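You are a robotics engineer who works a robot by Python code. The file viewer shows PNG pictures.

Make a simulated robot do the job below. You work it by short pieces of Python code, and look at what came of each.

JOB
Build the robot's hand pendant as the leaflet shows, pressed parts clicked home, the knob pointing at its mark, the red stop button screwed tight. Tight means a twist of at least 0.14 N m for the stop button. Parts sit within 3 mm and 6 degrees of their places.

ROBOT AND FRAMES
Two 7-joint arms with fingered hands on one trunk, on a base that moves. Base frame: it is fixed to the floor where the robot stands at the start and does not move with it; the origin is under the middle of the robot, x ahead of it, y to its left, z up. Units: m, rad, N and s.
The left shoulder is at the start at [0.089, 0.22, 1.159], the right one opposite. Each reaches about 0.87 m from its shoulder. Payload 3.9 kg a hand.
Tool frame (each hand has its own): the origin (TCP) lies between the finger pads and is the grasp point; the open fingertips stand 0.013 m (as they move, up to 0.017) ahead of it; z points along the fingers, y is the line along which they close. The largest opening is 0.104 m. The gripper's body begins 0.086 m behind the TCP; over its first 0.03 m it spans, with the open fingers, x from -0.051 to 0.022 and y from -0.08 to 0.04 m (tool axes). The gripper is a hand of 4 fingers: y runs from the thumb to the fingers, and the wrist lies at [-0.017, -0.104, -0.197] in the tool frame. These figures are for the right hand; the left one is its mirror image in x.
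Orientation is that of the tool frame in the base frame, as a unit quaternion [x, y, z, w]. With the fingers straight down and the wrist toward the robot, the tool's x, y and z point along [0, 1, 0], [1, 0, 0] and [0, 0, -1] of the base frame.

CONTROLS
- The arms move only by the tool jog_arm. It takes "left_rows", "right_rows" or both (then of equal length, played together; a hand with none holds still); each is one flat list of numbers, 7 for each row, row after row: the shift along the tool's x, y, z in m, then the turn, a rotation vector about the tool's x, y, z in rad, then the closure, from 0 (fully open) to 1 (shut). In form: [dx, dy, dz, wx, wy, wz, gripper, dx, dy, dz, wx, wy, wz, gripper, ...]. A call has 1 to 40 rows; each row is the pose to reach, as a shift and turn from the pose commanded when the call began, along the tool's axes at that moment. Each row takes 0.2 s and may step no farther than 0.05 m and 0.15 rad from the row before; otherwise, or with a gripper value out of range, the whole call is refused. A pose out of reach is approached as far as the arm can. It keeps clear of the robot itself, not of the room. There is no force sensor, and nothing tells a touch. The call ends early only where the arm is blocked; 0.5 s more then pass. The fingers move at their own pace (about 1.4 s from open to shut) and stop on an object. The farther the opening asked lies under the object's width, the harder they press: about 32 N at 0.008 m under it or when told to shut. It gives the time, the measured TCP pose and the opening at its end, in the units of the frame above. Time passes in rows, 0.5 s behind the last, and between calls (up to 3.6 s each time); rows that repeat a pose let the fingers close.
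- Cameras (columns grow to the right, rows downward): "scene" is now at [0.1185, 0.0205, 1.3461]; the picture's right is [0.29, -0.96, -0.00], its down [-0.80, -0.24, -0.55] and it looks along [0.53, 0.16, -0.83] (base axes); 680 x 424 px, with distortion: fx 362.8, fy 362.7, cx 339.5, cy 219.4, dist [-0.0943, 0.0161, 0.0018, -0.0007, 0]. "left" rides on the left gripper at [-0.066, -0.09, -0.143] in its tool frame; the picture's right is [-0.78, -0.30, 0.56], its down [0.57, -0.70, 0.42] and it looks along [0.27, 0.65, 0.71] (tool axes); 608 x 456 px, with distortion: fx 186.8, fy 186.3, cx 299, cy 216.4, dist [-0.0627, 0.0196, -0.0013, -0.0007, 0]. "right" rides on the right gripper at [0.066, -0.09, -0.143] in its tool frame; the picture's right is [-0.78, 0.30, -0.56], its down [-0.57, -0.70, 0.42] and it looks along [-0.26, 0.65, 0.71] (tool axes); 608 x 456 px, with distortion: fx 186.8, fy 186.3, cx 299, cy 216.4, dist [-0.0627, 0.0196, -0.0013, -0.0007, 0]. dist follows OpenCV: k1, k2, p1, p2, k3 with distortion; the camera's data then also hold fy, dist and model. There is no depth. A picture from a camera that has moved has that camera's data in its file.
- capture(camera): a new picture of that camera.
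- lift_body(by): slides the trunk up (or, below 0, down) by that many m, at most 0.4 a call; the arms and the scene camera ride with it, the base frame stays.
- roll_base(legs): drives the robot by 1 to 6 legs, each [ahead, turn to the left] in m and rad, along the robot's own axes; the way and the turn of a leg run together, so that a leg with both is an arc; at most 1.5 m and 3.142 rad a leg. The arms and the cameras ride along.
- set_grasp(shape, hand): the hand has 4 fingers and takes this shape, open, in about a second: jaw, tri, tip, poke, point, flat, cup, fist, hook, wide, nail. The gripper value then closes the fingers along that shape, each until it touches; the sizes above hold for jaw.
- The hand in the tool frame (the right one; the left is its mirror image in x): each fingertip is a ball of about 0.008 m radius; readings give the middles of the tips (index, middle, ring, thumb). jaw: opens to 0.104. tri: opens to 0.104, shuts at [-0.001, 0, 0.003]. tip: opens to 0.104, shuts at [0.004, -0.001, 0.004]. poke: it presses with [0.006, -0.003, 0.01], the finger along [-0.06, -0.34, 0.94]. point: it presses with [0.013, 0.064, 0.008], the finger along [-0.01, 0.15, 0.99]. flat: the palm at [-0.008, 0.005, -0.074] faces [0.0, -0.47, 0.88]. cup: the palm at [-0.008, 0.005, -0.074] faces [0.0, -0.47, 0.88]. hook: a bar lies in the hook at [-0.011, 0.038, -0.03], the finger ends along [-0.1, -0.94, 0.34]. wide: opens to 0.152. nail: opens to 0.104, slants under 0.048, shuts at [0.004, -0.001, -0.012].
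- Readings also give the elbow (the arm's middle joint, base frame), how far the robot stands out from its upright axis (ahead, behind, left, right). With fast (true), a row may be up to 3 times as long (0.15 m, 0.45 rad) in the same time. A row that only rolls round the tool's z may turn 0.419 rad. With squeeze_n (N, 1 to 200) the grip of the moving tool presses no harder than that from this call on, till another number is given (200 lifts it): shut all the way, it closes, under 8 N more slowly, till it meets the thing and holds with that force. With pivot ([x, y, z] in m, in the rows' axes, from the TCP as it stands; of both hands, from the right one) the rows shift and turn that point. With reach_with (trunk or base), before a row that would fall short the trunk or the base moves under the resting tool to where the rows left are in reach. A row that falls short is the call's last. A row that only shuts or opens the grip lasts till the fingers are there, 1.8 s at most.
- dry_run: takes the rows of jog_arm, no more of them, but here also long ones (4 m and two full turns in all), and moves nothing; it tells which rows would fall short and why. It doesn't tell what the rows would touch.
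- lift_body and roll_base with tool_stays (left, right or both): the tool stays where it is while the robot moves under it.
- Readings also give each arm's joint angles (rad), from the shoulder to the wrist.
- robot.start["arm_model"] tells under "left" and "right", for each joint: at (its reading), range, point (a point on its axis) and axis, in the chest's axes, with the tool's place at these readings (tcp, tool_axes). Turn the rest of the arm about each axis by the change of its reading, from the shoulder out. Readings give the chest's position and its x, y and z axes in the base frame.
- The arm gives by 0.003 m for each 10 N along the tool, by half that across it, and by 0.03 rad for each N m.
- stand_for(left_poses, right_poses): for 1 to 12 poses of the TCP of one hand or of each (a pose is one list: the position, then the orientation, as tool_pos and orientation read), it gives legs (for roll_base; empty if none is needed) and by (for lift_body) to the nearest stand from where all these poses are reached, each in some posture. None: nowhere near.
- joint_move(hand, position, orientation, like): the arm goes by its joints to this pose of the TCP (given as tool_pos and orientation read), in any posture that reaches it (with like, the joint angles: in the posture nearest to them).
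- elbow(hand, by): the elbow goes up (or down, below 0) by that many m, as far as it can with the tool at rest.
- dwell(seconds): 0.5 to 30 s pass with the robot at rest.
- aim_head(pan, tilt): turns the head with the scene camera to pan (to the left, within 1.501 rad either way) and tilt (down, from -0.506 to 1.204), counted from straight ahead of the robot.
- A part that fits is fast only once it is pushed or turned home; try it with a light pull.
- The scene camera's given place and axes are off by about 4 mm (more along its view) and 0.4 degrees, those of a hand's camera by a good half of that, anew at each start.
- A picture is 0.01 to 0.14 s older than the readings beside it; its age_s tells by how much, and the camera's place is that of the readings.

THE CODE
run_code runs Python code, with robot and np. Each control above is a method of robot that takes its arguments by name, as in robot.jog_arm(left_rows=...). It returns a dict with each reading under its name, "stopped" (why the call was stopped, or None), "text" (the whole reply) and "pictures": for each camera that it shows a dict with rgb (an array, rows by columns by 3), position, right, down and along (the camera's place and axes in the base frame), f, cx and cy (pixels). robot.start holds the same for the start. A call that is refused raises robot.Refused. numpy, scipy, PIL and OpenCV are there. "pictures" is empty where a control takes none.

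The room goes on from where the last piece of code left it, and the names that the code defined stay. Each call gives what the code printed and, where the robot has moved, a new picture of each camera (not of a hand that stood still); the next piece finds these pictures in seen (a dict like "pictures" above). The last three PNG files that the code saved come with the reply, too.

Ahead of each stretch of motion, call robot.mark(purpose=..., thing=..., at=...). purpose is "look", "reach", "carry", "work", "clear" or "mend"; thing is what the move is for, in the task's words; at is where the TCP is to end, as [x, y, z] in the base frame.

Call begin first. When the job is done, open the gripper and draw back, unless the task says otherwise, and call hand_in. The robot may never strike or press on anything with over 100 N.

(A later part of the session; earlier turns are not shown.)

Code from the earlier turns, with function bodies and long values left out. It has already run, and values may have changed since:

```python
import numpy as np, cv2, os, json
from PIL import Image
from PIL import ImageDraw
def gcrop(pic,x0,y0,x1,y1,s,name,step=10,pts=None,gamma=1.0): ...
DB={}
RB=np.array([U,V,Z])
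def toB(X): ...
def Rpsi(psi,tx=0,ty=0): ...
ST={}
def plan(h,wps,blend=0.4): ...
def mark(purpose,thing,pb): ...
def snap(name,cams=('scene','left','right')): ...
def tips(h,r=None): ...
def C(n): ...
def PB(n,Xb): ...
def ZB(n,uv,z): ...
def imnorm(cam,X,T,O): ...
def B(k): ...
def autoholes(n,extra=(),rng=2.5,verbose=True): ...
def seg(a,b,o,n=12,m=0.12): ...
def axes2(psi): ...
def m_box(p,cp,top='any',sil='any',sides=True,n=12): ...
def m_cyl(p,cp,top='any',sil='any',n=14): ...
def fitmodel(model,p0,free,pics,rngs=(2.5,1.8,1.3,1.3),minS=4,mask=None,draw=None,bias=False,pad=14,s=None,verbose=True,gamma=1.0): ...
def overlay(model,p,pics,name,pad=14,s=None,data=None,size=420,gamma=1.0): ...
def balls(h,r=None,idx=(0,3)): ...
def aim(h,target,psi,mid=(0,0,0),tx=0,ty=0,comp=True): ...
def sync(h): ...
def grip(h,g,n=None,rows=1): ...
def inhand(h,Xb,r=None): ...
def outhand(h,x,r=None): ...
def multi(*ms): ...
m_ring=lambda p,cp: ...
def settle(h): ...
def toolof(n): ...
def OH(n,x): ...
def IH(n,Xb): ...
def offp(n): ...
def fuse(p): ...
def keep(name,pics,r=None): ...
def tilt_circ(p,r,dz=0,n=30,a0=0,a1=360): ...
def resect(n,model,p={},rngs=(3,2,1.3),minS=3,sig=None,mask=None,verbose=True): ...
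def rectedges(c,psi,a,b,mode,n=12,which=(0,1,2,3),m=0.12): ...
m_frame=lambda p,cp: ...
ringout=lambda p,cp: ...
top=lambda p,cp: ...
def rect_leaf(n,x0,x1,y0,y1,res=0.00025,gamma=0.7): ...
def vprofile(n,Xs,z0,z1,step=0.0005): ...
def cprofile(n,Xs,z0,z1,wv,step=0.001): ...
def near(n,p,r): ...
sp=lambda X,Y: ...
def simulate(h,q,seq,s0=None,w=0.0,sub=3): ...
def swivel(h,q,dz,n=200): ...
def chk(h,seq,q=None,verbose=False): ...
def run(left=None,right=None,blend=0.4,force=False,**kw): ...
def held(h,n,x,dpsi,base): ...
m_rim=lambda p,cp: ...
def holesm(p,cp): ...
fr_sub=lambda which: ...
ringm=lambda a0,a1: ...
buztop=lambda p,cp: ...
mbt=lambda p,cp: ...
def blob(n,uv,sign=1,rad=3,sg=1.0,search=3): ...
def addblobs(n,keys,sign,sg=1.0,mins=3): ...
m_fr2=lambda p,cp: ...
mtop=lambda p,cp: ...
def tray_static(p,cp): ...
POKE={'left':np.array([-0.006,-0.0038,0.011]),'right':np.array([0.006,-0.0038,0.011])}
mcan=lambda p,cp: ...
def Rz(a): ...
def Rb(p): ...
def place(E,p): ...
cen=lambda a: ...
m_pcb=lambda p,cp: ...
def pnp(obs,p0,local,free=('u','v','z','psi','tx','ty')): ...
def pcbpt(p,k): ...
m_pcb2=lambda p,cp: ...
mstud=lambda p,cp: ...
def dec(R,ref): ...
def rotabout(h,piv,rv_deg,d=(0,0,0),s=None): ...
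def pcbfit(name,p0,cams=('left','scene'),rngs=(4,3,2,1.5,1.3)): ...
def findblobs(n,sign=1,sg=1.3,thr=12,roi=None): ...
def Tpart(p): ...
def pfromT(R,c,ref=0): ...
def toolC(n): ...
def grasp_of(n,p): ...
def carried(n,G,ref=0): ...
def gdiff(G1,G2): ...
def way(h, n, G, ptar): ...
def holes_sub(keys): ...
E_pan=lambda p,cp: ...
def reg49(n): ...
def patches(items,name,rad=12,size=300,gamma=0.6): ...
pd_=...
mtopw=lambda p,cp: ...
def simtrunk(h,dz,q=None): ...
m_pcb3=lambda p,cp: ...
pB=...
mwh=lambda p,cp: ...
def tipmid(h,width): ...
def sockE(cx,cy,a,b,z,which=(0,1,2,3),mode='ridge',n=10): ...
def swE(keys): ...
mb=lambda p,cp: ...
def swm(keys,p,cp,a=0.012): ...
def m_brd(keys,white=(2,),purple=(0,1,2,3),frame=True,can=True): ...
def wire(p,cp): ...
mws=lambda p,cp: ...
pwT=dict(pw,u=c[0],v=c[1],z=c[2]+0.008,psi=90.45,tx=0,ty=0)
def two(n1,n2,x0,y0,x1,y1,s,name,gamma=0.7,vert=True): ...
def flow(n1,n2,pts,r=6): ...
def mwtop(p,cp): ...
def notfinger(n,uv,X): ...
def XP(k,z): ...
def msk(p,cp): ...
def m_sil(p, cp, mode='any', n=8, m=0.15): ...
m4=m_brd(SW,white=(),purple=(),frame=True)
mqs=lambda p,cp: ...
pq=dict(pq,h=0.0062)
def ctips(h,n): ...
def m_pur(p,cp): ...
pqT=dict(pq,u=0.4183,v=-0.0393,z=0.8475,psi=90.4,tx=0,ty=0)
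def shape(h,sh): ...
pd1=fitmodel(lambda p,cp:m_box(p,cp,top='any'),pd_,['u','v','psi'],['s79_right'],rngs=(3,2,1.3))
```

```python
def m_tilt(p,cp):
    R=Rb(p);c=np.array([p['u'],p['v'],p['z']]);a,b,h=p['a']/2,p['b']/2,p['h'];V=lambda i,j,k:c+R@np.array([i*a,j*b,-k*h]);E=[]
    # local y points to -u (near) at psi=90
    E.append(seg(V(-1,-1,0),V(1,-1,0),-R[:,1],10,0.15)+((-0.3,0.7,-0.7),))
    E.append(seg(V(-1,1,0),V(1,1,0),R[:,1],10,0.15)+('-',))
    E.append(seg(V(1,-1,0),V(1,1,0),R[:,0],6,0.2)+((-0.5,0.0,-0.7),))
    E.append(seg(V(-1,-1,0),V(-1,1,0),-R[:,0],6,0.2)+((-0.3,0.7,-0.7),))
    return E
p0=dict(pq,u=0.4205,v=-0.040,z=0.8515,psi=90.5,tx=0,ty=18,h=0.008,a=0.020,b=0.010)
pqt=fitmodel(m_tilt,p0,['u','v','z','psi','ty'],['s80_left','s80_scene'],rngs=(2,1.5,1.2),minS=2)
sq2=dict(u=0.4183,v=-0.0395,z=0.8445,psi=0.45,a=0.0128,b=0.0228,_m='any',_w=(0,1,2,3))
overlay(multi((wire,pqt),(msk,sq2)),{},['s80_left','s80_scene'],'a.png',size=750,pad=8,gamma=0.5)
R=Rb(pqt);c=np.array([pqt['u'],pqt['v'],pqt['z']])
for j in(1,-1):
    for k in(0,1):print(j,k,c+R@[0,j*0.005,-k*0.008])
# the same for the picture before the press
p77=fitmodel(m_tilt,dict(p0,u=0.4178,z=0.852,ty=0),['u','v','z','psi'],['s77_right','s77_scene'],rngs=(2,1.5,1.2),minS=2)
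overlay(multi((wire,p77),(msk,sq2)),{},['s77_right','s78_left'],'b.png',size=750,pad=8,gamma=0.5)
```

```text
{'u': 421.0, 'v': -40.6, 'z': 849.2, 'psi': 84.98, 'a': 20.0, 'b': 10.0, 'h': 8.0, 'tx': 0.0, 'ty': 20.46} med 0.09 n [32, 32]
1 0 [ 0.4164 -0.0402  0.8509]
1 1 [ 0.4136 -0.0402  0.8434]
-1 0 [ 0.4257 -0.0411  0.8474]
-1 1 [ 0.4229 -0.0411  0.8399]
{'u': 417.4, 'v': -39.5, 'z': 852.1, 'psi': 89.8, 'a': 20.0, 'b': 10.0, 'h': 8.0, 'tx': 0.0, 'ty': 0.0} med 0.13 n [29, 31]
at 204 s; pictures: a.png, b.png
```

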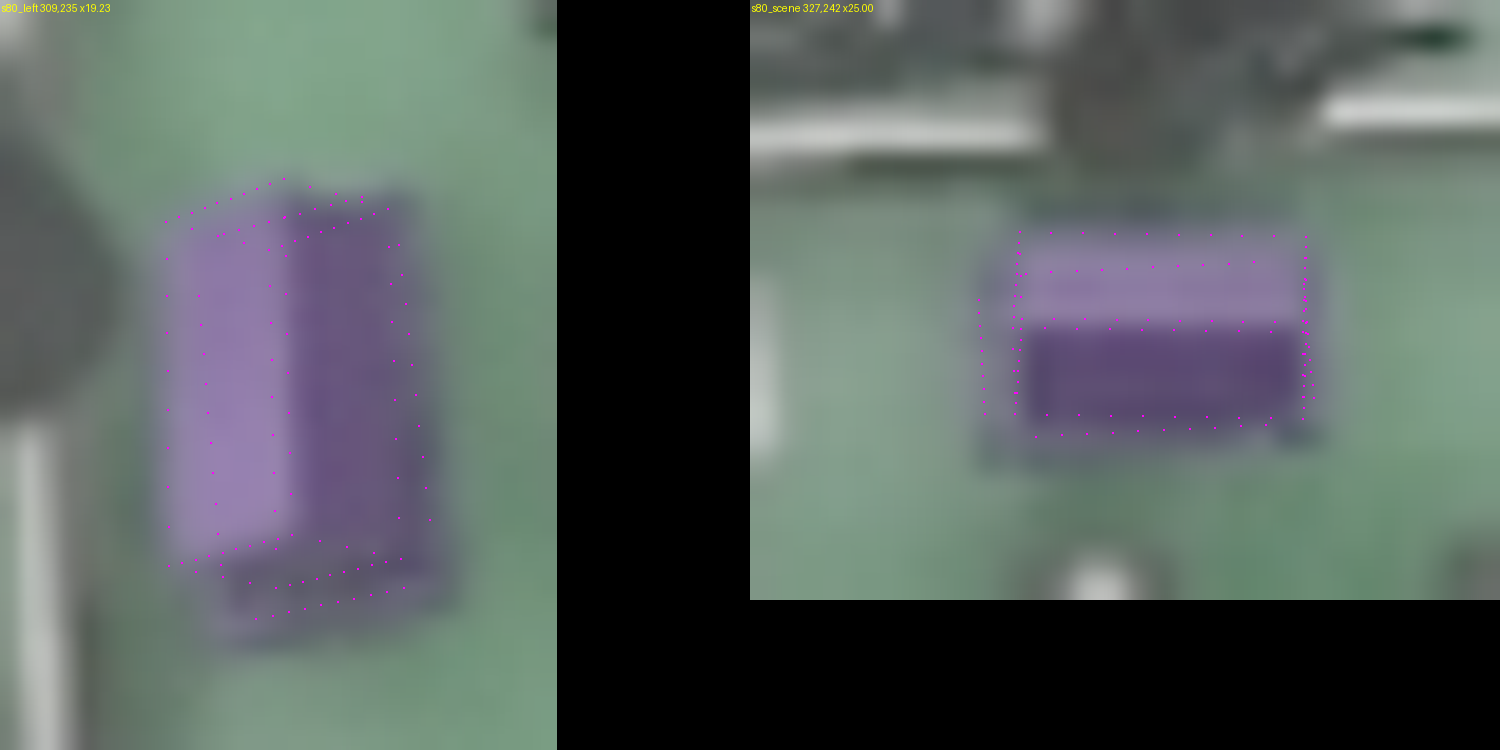

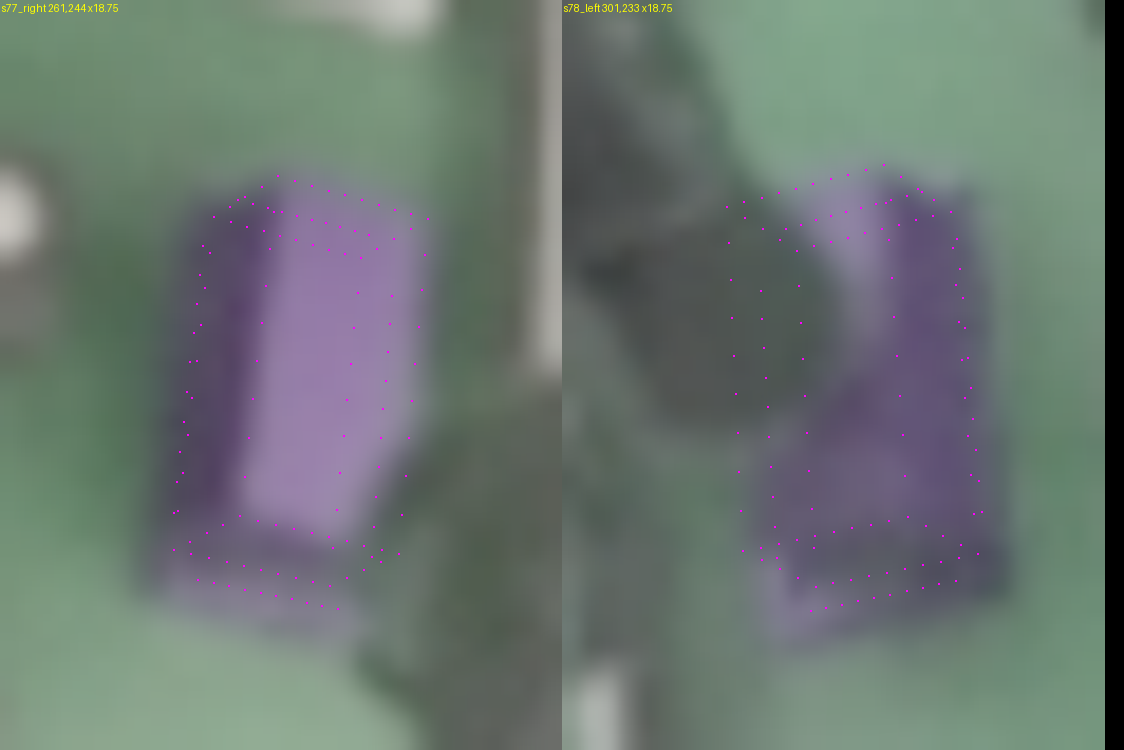

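```python
def endscan(n,end,u0=0.4186,z=0.8445):
    # brightness along v across the connector's end, on the plane z
    vs=(0.0053+end*0.016)+np.linspace(-0.009,0.009,181);out=0
    from scipy.ndimage import map_coordinates
    for du in(-0.002,-0.001,0,0.001):
        uv=PB(n,np.c_[np.full(len(vs),u0+du),vs,np.full(len(vs),z)]);out=out+map_coordinates((DB[n]['rgb'].mean(2)/255.)**2.2,[uv[:,1],uv[:,0]],order=3)
    return vs,out/4
import matplotlib;matplotlib.use('Agg');import matplotlib.pyplot as plt
fig,ax=plt.subplots(2,1,figsize=(13,10))
for a,end,pics in((ax[0],-1,['s68_left','s77_right','s70_right','s71_right','s73_right','s80_left']),(ax[1],1,['s66_left','s67_left','s78_left','s80_left'])):
    for n in pics:
        cp=toB(C(n)['position']);tn=(0.0053+end*0.016-cp[1])/(cp[2]-0.848)
        vs,I=endscan(n,end,u0=0.4186+0.002);a.plot(vs*1e3,I/I.max(),label='%s tan %.2f'%(n,tn))
    a.legend();a.grid();a.set_xticks(np.arange(round(vs[0]*1e3),vs[-1]*1e3,1))
fig.savefig('a.png')
```

```text
Traceback (most recent call last):
  File "code143", line 8, in <module>
    import matplotlib;matplotlib.use('Agg');import matplotlib.pyplot as plt
    ^^^^^^^^^^^^^^^^^
ModuleNotFoundError: No module named 'matplotlib'
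at 204 s; pictures: none, as the robot has not moved
```

```python
def plot(curves,name,W_=1300,H_=480,x0=None):
    im=Image.new('RGB',(W_,H_),'white');d=ImageDraw.Draw(im);cols=['red','blue','green','orange','purple','black','brown','cyan']
    xs=np.concatenate([c[0] for c in curves]);a,b=xs.min(),xs.max();X=lambda x:(x-a)/(b-a)*(W_-20)+10
    for t in np.arange(np.ceil(a),b,1):d.line([(X(t),0),(X(t),H_)],fill=(220,220,220));d.text((X(t)+2,H_-12),'%d'%t,fill='black')
    for i,(x,y,l) in enumerate(curves):
        d.line([(X(p),H_-15-q*(H_-30)) for p,q in zip(x,y)],fill=cols[i],width=2);d.text((15,5+12*i),l,fill=cols[i])
    if name:im.save(name)
    return im
ims=[]
for end,pics in((-1,['s68_left','s77_right','s70_right','s71_right','s73_right','s80_left']),(1,['s66_left','s67_left','s78_left','s80_left'])):
    cv=[]
    for n in pics:
        cp=toB(C(n)['position']);tn=(0.0053+end*0.016-cp[1])/(cp[2]-0.848)
        vs,I=endscan(n,end,u0=0.4186+0.002);cv.append((vs*1e3,I/I.max(),'%s tan %.2f'%(n,tn)))
    ims.append(np.array(plot(cv,None)))
Image.fromarray(np.vstack(ims)).save('a.png')
```

```text
at 204 s; pictures: a.png
```

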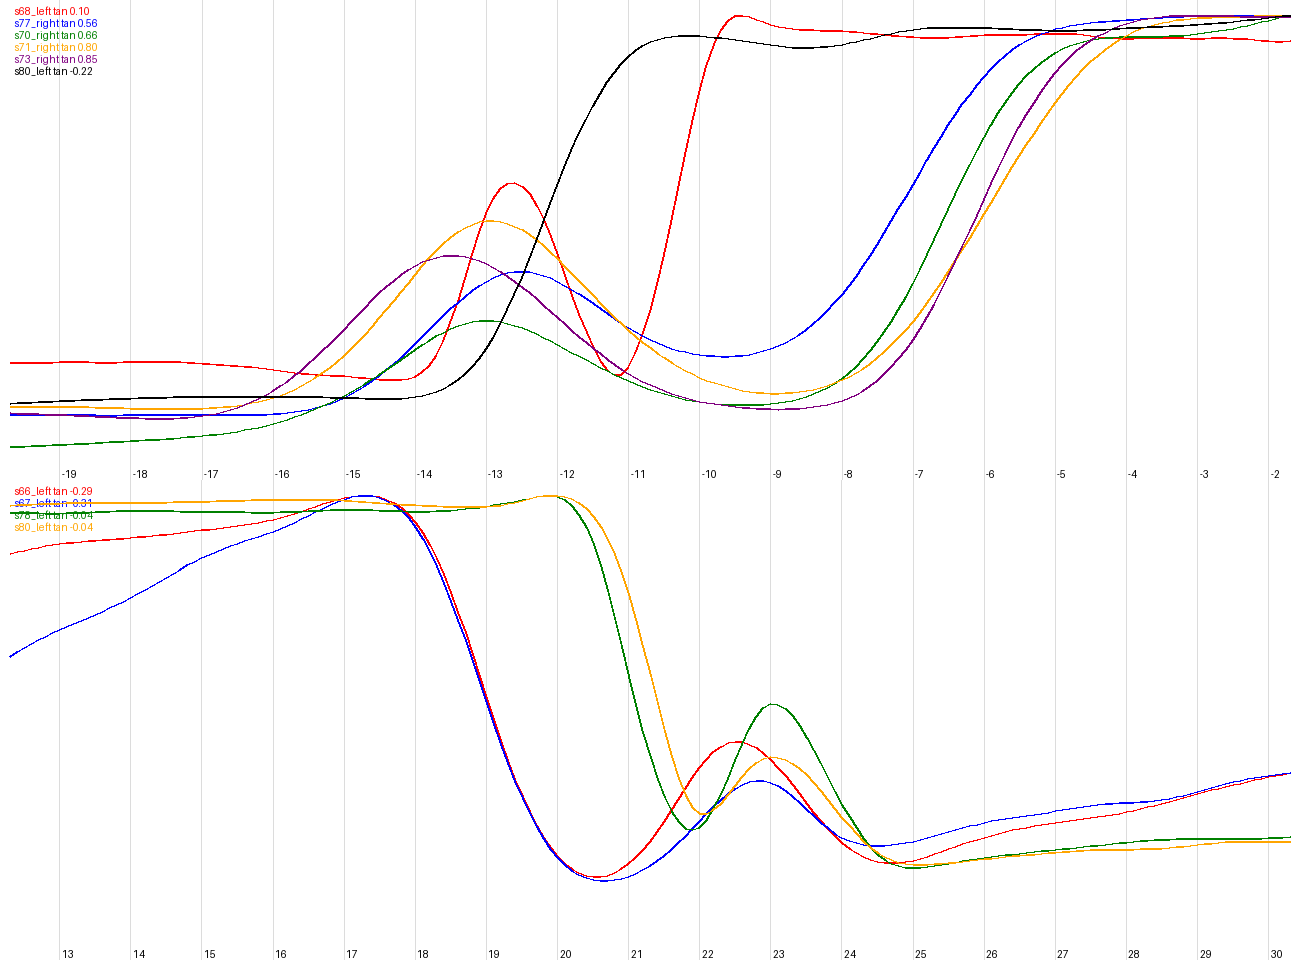

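```python
from scipy.ndimage import map_coordinates
def scan(n,P,Q,offs,N=161):
    t=np.linspace(0,1,N)[:,None];X=np.array(P)+(np.array(Q)-np.array(P))*t;img=(DB[n]['rgb']/255.)**2.2;out=0
    for o in offs:
        uv=PB(n,X+o);out=out+np.stack([map_coordinates(img[...,c],[uv[:,1],uv[:,0]],order=3) for c in range(3)],1)
    return X,out/len(offs)
cv=[]
for n in['s68_left','s66_left','s67_left','s59_right','s62_right','s71_right','s72_right']:
    cp=toB(C(n)['position'])
    for v0 in(-0.0279,-0.0511):
        X,I=scan(n,[0.4175,v0-0.006,0.8435],[0.4175,v0+0.006,0.8435],[np.array([d,0,0]) for d in(-0.001,0,0.001)])
        G=I[:,1];bg=np.linspace(G[:15].mean(),G[-15:].mean(),len(G));dip=1-G/bg
        print(n,v0,'tan %.2f'%((v0-cp[1])/(cp[2]-0.843)),'area %.2f'%(dip.sum()*12/160),'depth %.2f'%dip.max(),'fwhm %.2f'%((dip>dip.max()/2).sum()*12/160))
```

```text
s68_left -0.0279 tan -0.01 area 1.97 depth 0.53 fwhm 3.08
s68_left -0.0511 tan -0.15 area 2.30 depth 0.68 fwhm 2.55
s66_left -0.0279 tan -0.57 area 2.72 depth 0.75 fwhm 3.45
s66_left -0.0511 tan -0.71 area 2.77 depth 0.78 fwhm 3.52
s67_left -0.0279 tan -0.60 area 3.05 depth 0.79 fwhm 3.75
s67_left -0.0511 tan -0.75 area 2.59 depth 0.76 fwhm 3.30
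s59_right -0.0279 tan 0.28 area 2.12 depth 0.56 fwhm 3.38
s59_right -0.0511 tan 0.14 area 2.43 depth 0.56 fwhm 3.75
s62_right -0.0279 tan 0.31 area 2.28 depth 0.45 fwhm 6.30
s62_right -0.0511 tan 0.15 area 2.23 depth 0.54 fwhm 3.45
s71_right -0.0279 tan 0.67 area 2.04 depth 0.57 fwhm 3.23
s71_right -0.0511 tan 0.52 area 2.96 depth 0.64 fwhm 4.42
s72_right -0.0279 tan 0.71 area 1.64 depth 0.58 fwhm 3.30
s72_right -0.0511 tan 0.55 area 6.36 depth 0.85 fwhm 8.03
at 204 s; pictures: none, as the robot has not moved
```

```python
T=ctips('left','s80_left')[0];print(T)
d=np.array([0.4148,-0.0460,0.8628])-T;print(d)
p=ST['left'][:3]+d
mark('mend','purple part',p+[0.002,0.0006,-0.003])
r=run(left=[dict(p=p+[0,0,0.004],v=0.04),dict(p=p+[0,0,-0.002],v=0.012),dict(p=p+[0.0024,0.0007,-0.0026],v=0.006)],blend=0.2)
snap('s81',['scene','left'])
resect('s81_left',m4,pB,rngs=(4,3,2,1.3));resect('s81_scene',m4,pB,rngs=(4,3,2,1.3));print(ctips('left','s81_left')[0])
pqT=dict(pq,u=0.4183,v=-0.0393,z=0.8510,psi=90.4,tx=0,ty=0,h=0.008,a=0.02,b=0.01)
overlay(multi((wire,pqT)),{},['s81_left','s81_scene'],'a.png',size=750,pad=8,gamma=0.5)
```

```text
[ 0.4228 -0.0389  0.8743]
[-0.008  -0.0071 -0.0115]
left t 206.2 tcp [ 0.4219 -0.0447  0.8622] psi -70.2 off mm [-2.  -0.3  5.3] deg [ 0.    0.34 -0.18] gap 0.0 stopped None
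resect s81_left [-3.6  0.1 -1.8  0.  11.4 -8.2] n 203 med 0.18
resect s81_scene [-0.2 -0.4 -0.2  1.1 -0.7 -2.2] n 167 med 0.20
[ 0.4146 -0.0443  0.8633]
at 206 s; pictures: scene, left, a.png
```

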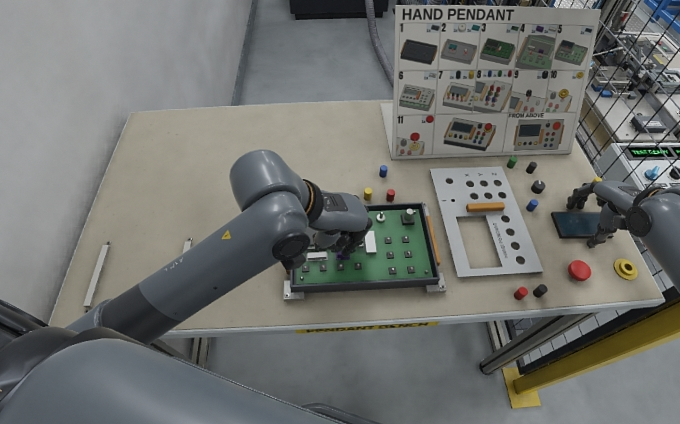

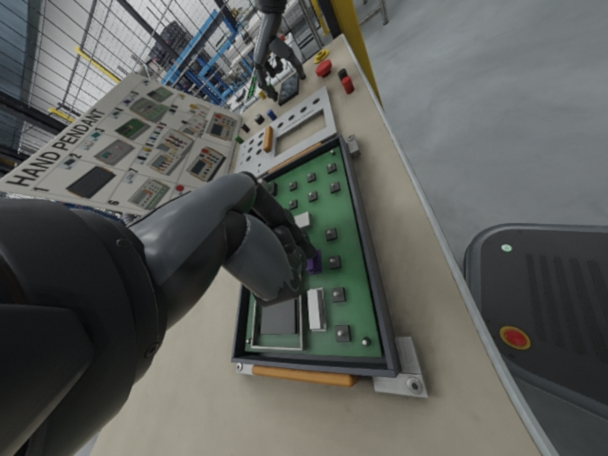

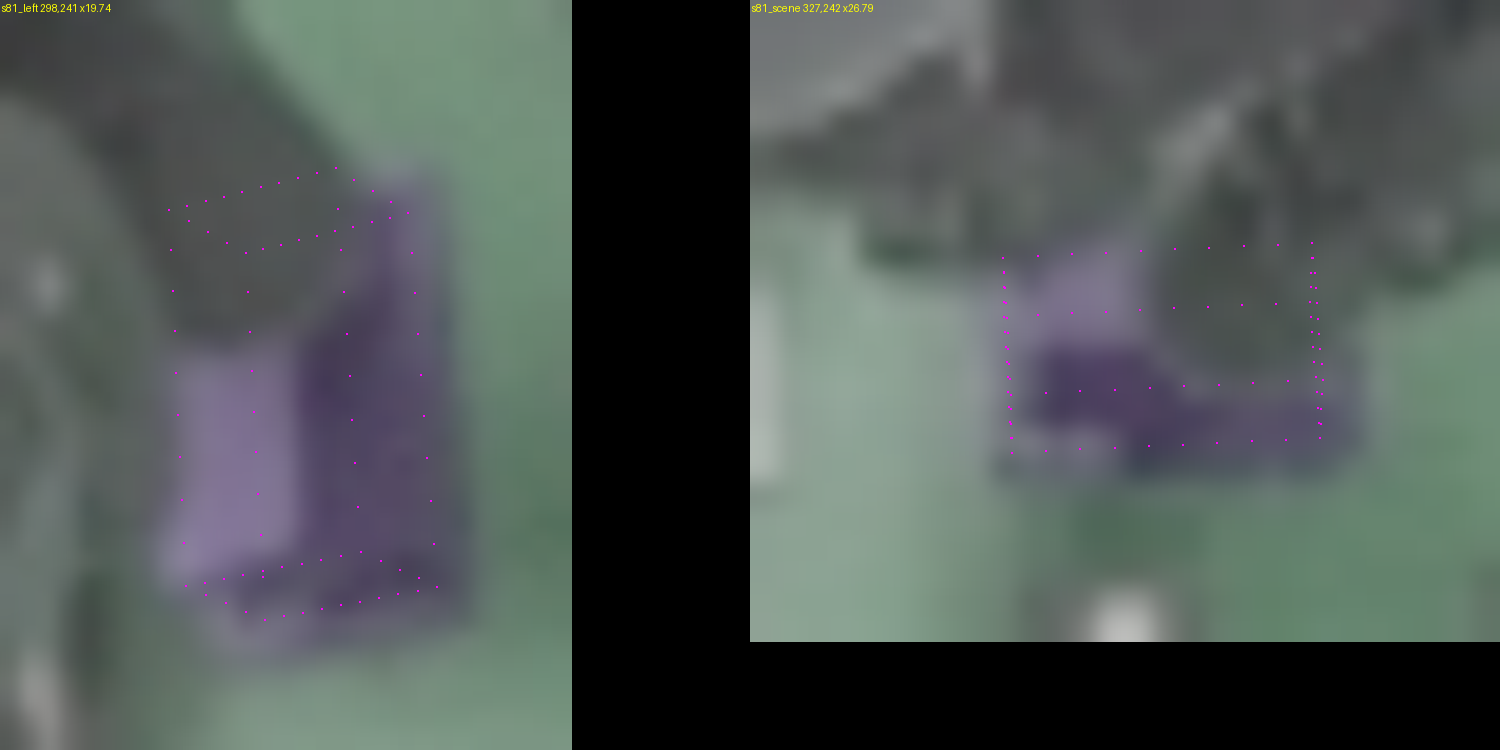

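```python
mark('mend','purple part',ST['left'][:3]+[0,0,-0.007])
r=run(left=[dict(d=[-0.0005,0.0015,-0.007],v=0.008)],blend=0.2)
snap('s82',['scene','left'])
resect('s82_left',m4,pB,rngs=(4,3,2,1.3));resect('s82_scene',m4,pB,rngs=(4,3,2,1.3));print(ctips('left','s82_left')[0])
overlay(multi((wire,pqT)),{},['s82_left','s82_scene'],'a.png',size=750,pad=8,gamma=0.5)
```

```text
left t 207.9 tcp [ 0.4221 -0.0448  0.8618] psi -70.3 off mm [-1.2 -1.9 11.9] deg [-0.46 -0.34 -0.29] gap 0.0 stopped None
resect s82_left [-4.4 -0.1 -2.1  0.6 12.4 -9.9] n 197 med 0.15
resect s82_scene [-0.2 -0.4 -0.2  1.3 -0.7 -2.5] n 170 med 0.18
[ 0.4148 -0.0448  0.8627]
at 208 s; pictures: scene, a.png
```

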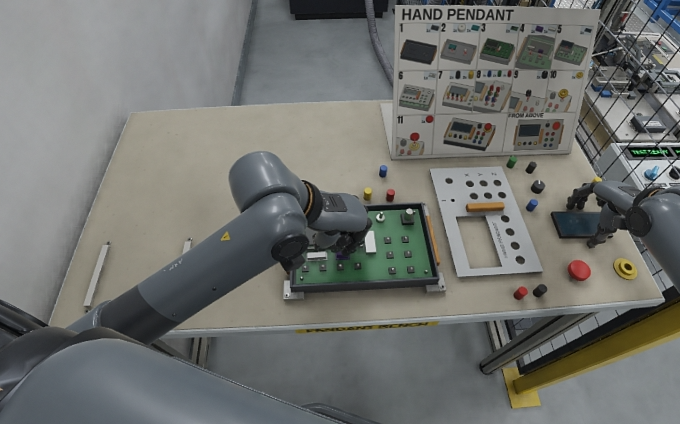

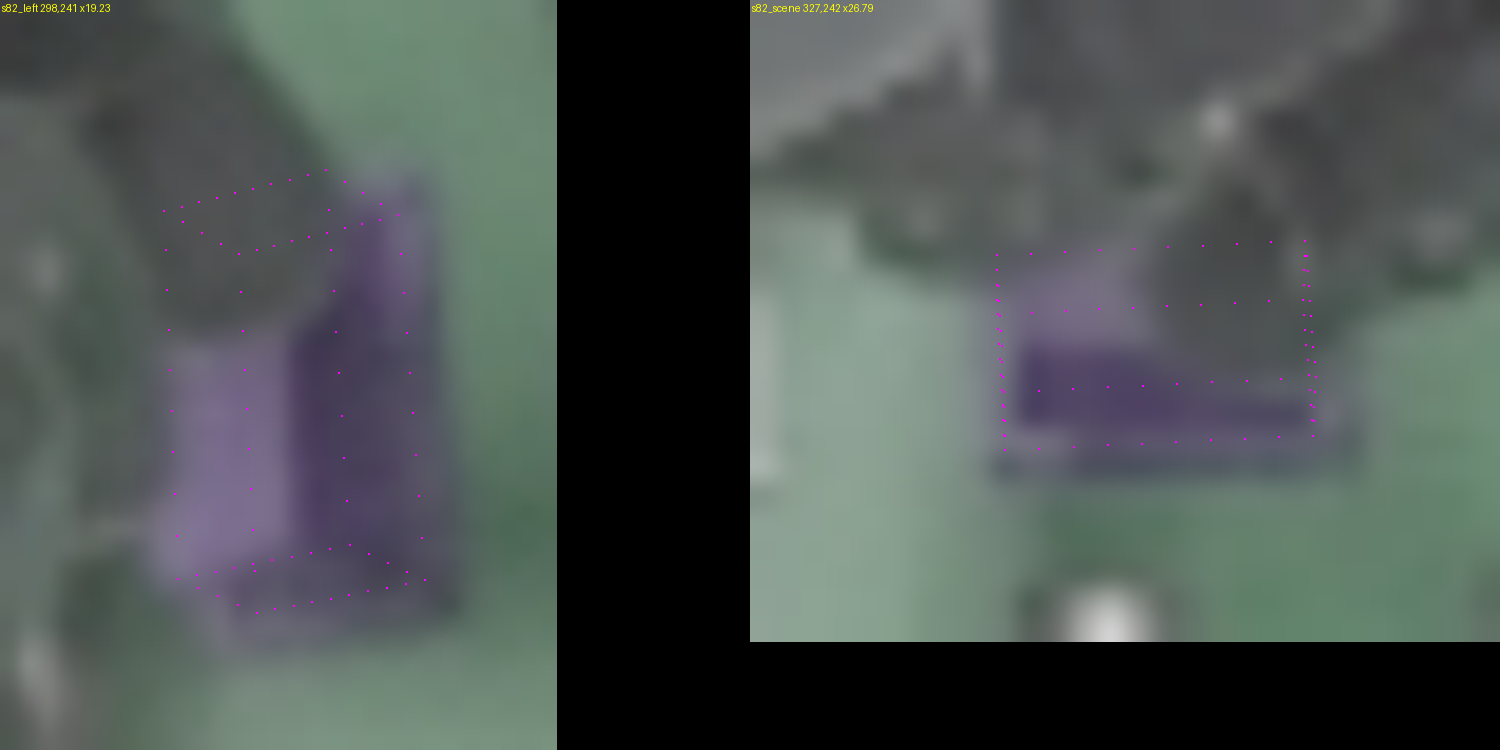

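```python
def ballway(h,mid_b,Rpart,midt=np.array([0.0041,-0.002,0.004]),skew=16.,dcam=np.zeros(3)):
    # tool pose whose ball line lies along the part's long axis, tool z against the part's normal
    base=Rpsi(90-skew,-1.5,0);Q=Rpart@Rz(90).T;R=RB.T@Q@RB@base
    ps,tx,ty=dec(R,75);return dict(p=np.array(mid_b)-toB(R@midt)-dcam,psi=ps,tx=tx,ty=ty)
ptilt=dict(u=0.4204,v=-0.0402,z=0.8506,psi=86.5,tx=0,ty=19)
nrm=Rb(ptilt)[:,2];dcam=np.array([0,0.0008,0.0061])
w=ballway('right',np.array([ptilt['u'],ptilt['v'],ptilt['z']])+0.0026*nrm,Rb(ptilt),midt=np.array([0.0041,-0.001,0.004]),dcam=dcam);print(w)
mark('mend','purple part',w['p'])
wl=[dict(d=[0,0,0.035],v=0.08),dict(p=[0.53,0.10,0.935],v=0.22)]
wr=[dict(d=[0,0,0.04],v=0.12),dict(p=[0.45,-0.40,0.915],psi=10,v=0.22),dict(p=w['p']+[0,0,0.04],psi=w['psi'],tx=w['tx'],ty=w['ty'],v=0.22,w=0.6)]
print(chk('right',plan('right',wr+[dict(p=w['p'])]),verbose=True))
r=run(left=wl,right=wr)
shape('right','tip')
r=run(right=[dict(p=w['p']+[0,0,0.02],g=1-0.0245/0.104,t=1.0),dict(p=w['p']+[0,0,0.011],t=0.4)],squeeze_n=5)
print(np.array(r['right_fingertips'])*1e3)
snap('s83',['scene','right'])
for n in['s83_right','s83_scene']:resect(n,m4,pB,rngs=(4,3,2,1.3))
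print(ctips('right','s83_right'))
pt_=dict(pqT,**ptilt)
overlay(multi((wire,pt_),(balls('right'),{})),{},['s83_right','s83_scene'],'a.png',size=750,pad=8,gamma=0.55)
```

```text
{'p': array([ 0.4265, -0.0415,  0.8494]), 'psi': np.float64(71.02345662205875), 'tx': np.float64(4.812132528335349), 'ty': np.float64(17.937516470398585)}
right {'wall': 0.478, 'fence': 0.074, 'elbow_bench': 0.11, 'j6': -1.318, 'lim': 0.429} end q [ 0.82  0.35 -1.01  1.67  1.34 -1.29 -0.29] elbow [ 0.19 -0.36  1.03]
{'wall': 0.478, 'fence': 0.074, 'elbow_bench': 0.11, 'j6': -1.318, 'lim': 0.429}
left t 212.1 tcp [0.5295 0.0984 0.9364] psi -70.3 off mm [-0.5 -1.6  1.4] deg [ 0.23  0.11 -0.29] gap 0.0 stopped None
right t 212.1 tcp [ 0.4266 -0.0415  0.8922] psi 69.8 off mm [0.1 0.  2.8] deg [ 0.52 -0.55  0.1 ] gap 0.0705 stopped None
tip [[11.8, 56.0, 4.5], [-11.0, -2.6, -43.5], [-29.7, -7.1, -54.3], [0.4, -60.2, 1.2]]
right t 215.4 tcp [ 0.4259 -0.0423  0.8645] psi 69.8 off mm [-0.6 -0.8  4.1] deg [ 0.52 -0.55  0.1 ] gap 0.0273 stopped None
[[  8.9  20.2   3.8]
 [-11.4  -3.1 -46.1]
 [-29.7  -7.1 -54.3]
 [  0.3 -25.2   2.2]]
resect s83_right [ 1.1 -1.7 -1.5 -0.2 -0.6 -2.2] n 166 med 0.20
resect s83_scene [ 0.1 -1.  -2.6  0.3 -0.1 -3.2] n 178 med 0.21
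[[ 0.423  -0.0199  0.8646]
 [ 0.4491 -0.0501  0.9077]
 [ 0.4667 -0.0601  0.9103]
 [ 0.4166 -0.0657  0.8669]]
at 215 s; pictures: scene, right, left, a.png
```

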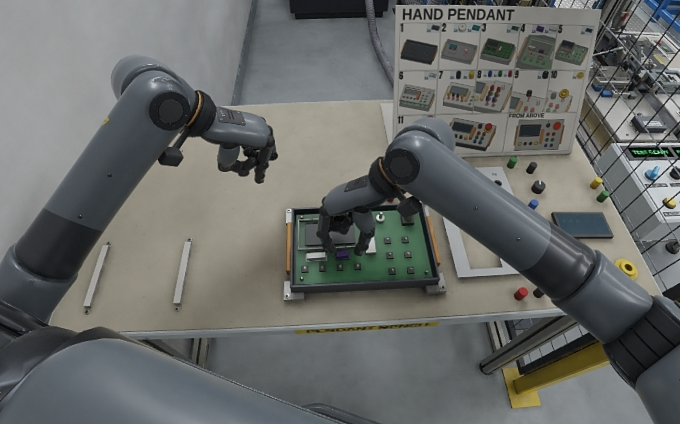

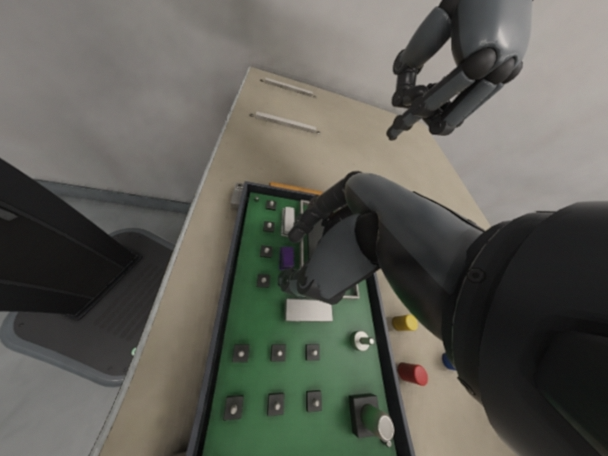

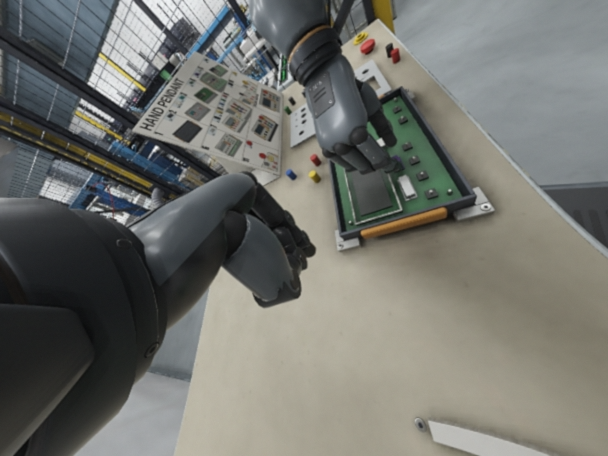

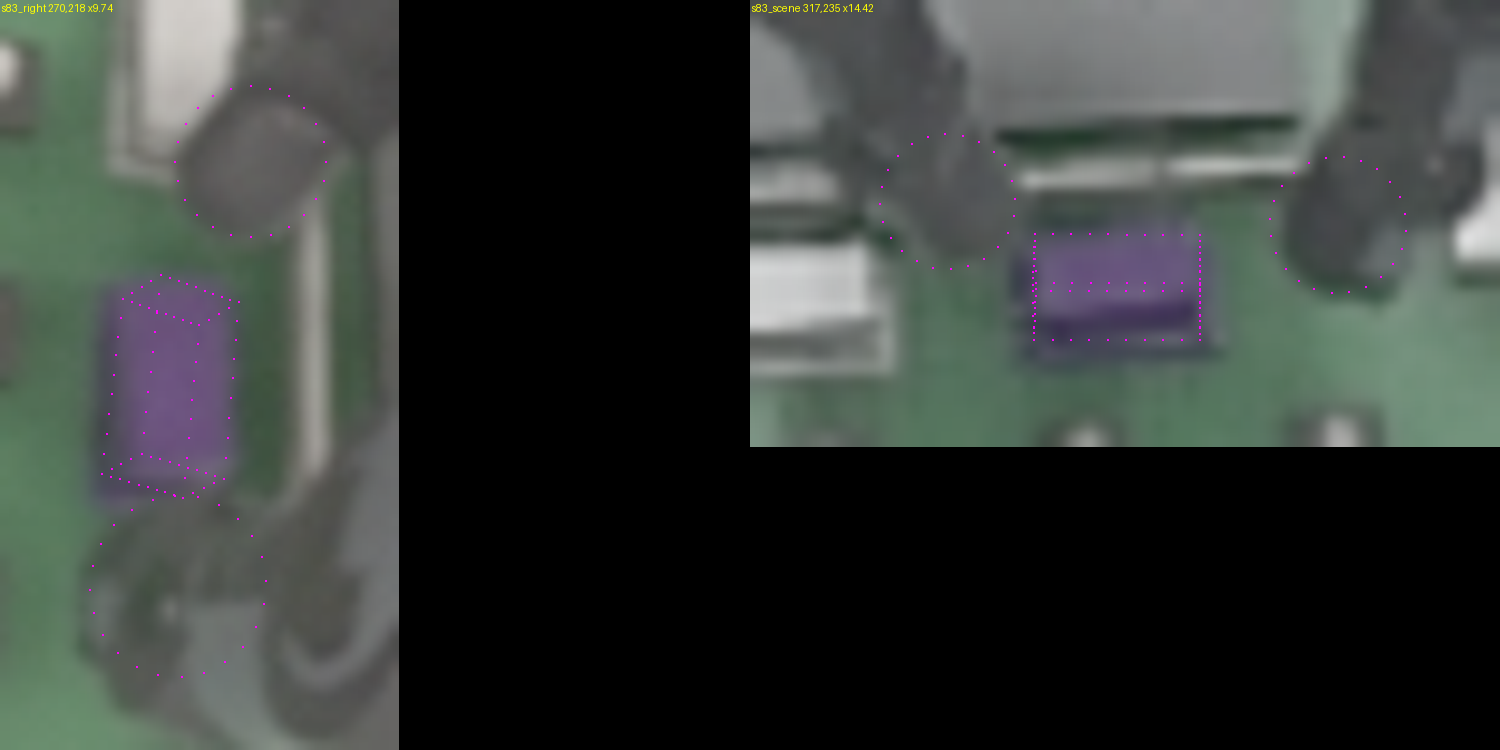

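```python
def m_top4(p,cp):
    R=Rb(p);c=np.array([p['u'],p['v'],p['z']]);a,b,h=p['a']/2,p['b']/2,p['h'];V=lambda i,j,k:c+R@np.array([i*a,j*b,-k*h]);E=[]
    E.append(seg(V(-1,-1,0),V(1,-1,0),-R[:,1],10,0.15)+((-0.5,0.2,-0.7),))
    E.append(seg(V(-1,1,0),V(1,1,0),R[:,1],10,0.15)+('-',))
    E.append(seg(V(1,-1,0),V(1,1,0),R[:,0],6,0.2)+((-0.5,0.0,-0.7),))
    E.append(seg(V(-1,-1,0),V(-1,1,0),-R[:,0],6,0.2)+((-0.5,0.0,-0.7),))
    return E
snap('s83',['left']);resect('s83_left',m4,pB,rngs=(4,3,2,1.3))
p83=fitmodel(m_top4,dict(pqT,z=0.852,u=0.418),['u','v','z','psi','ty'],['s83_right','s83_scene'],rngs=(2,1.5,1.2),minS=1.5)
w83=fitmodel(mwtop,dict(pwT,z=0.851),['u','v','z','psi'],['s83_right','s83_scene'],rngs=(2,1.5,1.2),mask=notfinger)
overlay(multi((wire,p83)),{},['s83_right','s83_scene'],'a.png',size=750,pad=8,gamma=0.6)
two('s77_scene','s83_scene',300,244,360,266,20,'b.png',gamma=0.6)
gcrop(DB['s83_right'],268,215,305,280,14,'c.png',gamma=0.6)
```

```text
resect s83_left [  0.1   1.9   0.2   5.7   2.7 -11.1] n 155 med 0.17
{'u': 419.1, 'v': -39.9, 'z': 851.5, 'psi': 93.67, 'a': 20.0, 'b': 10.0, 'h': 8.0, 'tx': 0.0, 'ty': -3.35} med 0.13 n [20, 31]
{'u': 418.7, 'v': 6.2, 'z': 849.8, 'psi': 90.02, 'a': 32.2, 'b': 10.1, 'h': 8.0, 'tx': 0.0, 'ty': 0.0} med 0.12 n [33, 29]
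at 215 s; pictures: t.png, b.png, c.png
```

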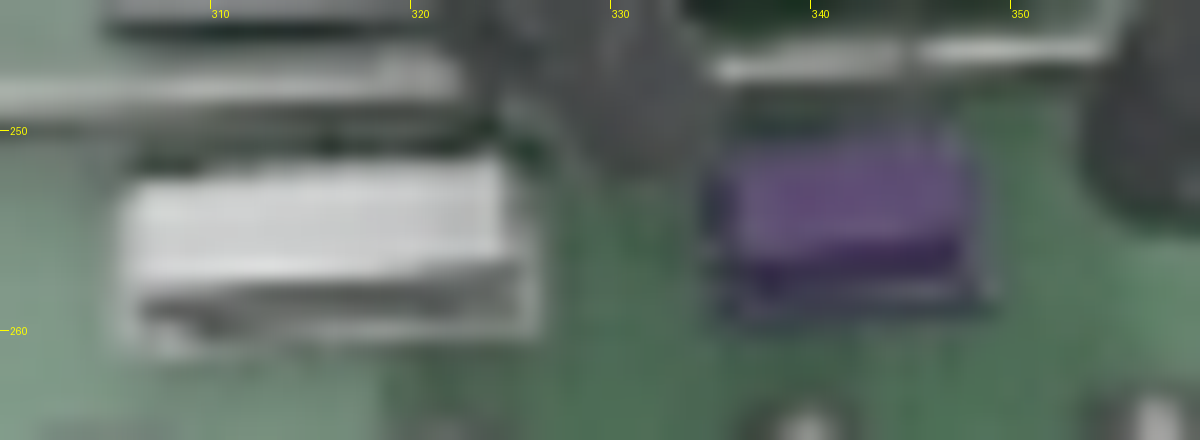

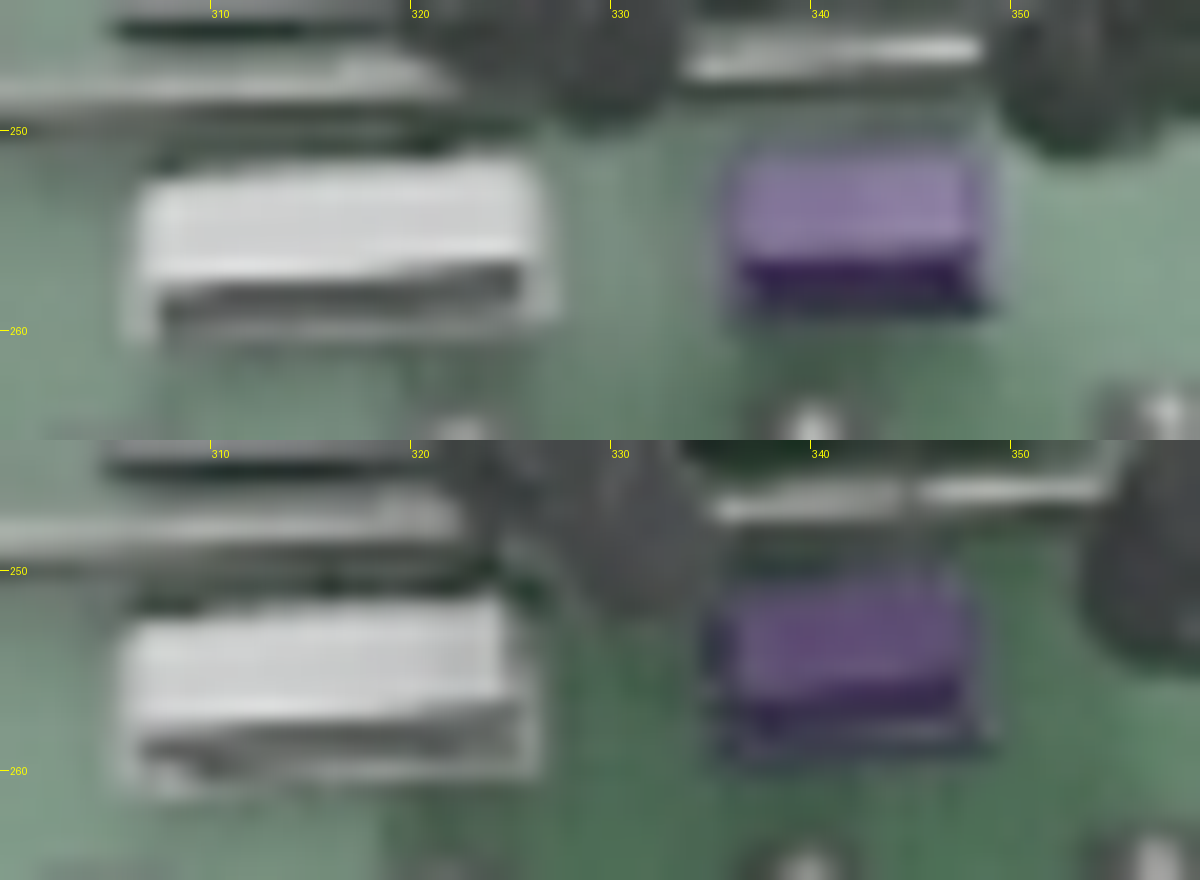

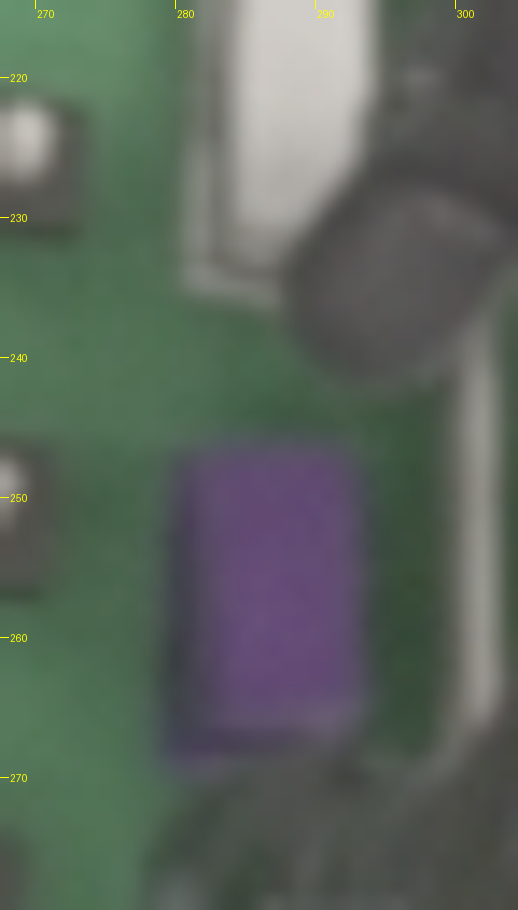

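```python
ims=[]
for v0,pics in((-0.0495,['s77_right','s83_right']),(-0.0295,['s78_left','s77_left','s83_left'])):
    cv=[]
    for n in pics:
        cp=toB(C(n)['position']);tn=(v0-cp[1])/(cp[2]-0.848);tu=(0.4183-cp[0])/(cp[2]-0.848)
        u0=0.4183+0.004*tu
        X,I=scan(n,[u0,v0-0.009,0.8445],[u0,v0+0.009,0.8445],[np.array([d,0,0]) for d in(-0.0015,-0.0005,0.0005,0.0015)])
        y=(I[:,0]+I[:,2])/2;cv.append((X[:,1]*1e3,y/y.max(),'%s tan %.2f'%(n,tn)))
    ims.append(np.array(plot(cv,None)))
Image.fromarray(np.vstack(ims)).save('a.png')
overlay(multi((wire,dict(pqT,z=0.8512)),(wire,dict(pwT,z=0.8512,v=0.0053))),{},['s77_left','s83_left'],'b.png',size=750,pad=8,gamma=0.7)
```

```text
at 215 s; pictures: a.png, b.png
```

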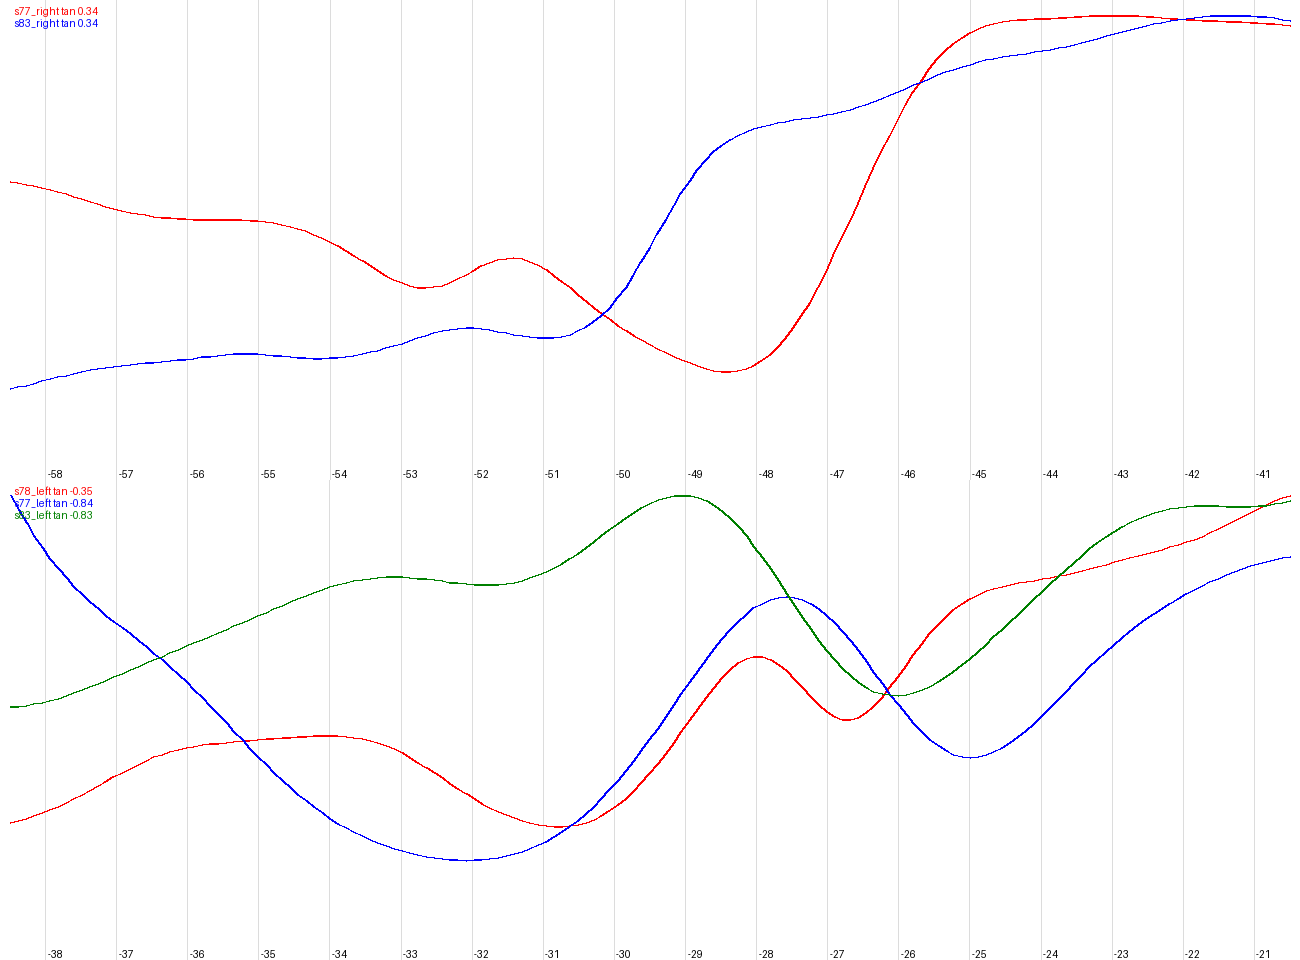

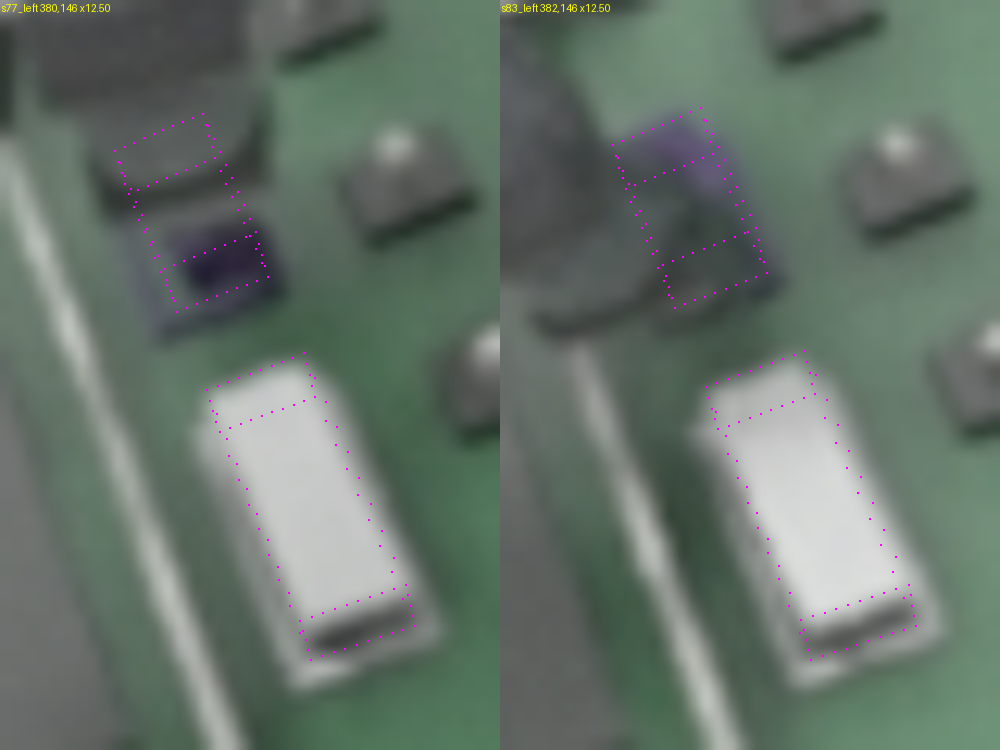

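```python
P,R=toolC('s83_right');dcam=toB(P)-ST['right'][:3];print(dcam)
plev=dict(u=0.4187,v=-0.0399,z=0.8538,psi=92,tx=0,ty=0)
w=ballway('right',[plev['u'],plev['v'],plev['z']],Rb(plev),midt=np.array([0.0043,-0.0022,0.0036]),dcam=dcam);print(w)
mark('mend','purple part',w['p'])
r=run(right=[dict(p=w['p']+[0,0,0.009],psi=w['psi'],tx=w['tx'],ty=w['ty'],w=0.5),dict(p=w['p'],v=0.02)],blend=0.2)
snap('s84',['scene','right'])
for n in['s84_right','s84_scene']:resect(n,m4,pB,rngs=(4,3,2,1.3))
print(ctips('right','s84_right'))
overlay(multi((wire,dict(pqT,z=0.8512)),(balls('right'),{})),{},['s84_right','s84_scene'],'a.png',size=750,pad=8,gamma=0.55)
```

```text
[-0.0008 -0.0005  0.0066]
{'p': array([ 0.4242, -0.0384,  0.8508]), 'psi': np.float64(76.0), 'tx': np.float64(-1.4999999999999958), 'ty': np.float64(0.0)}
right t 217.3 tcp [ 0.4232 -0.0392  0.8551] psi 76.0 off mm [-1.  -0.8  4.3] deg [ 0.26 -0.3   0.05] gap 0.0253 stopped None
resect s84_right [ 2.  -2.  -0.9 -0.2 -8.1  1.4] n 200 med 0.25
resect s84_scene [ 0.  -0.8 -1.4  0.3 -0.2 -4.5] n 169 med 0.19
[[ 0.4189 -0.0166  0.8535]
 [ 0.4329 -0.0454  0.9027]
 [ 0.4497 -0.0538  0.9108]
 [ 0.4183 -0.0591  0.8519]]
at 217 s; pictures: scene, right, a.png
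```

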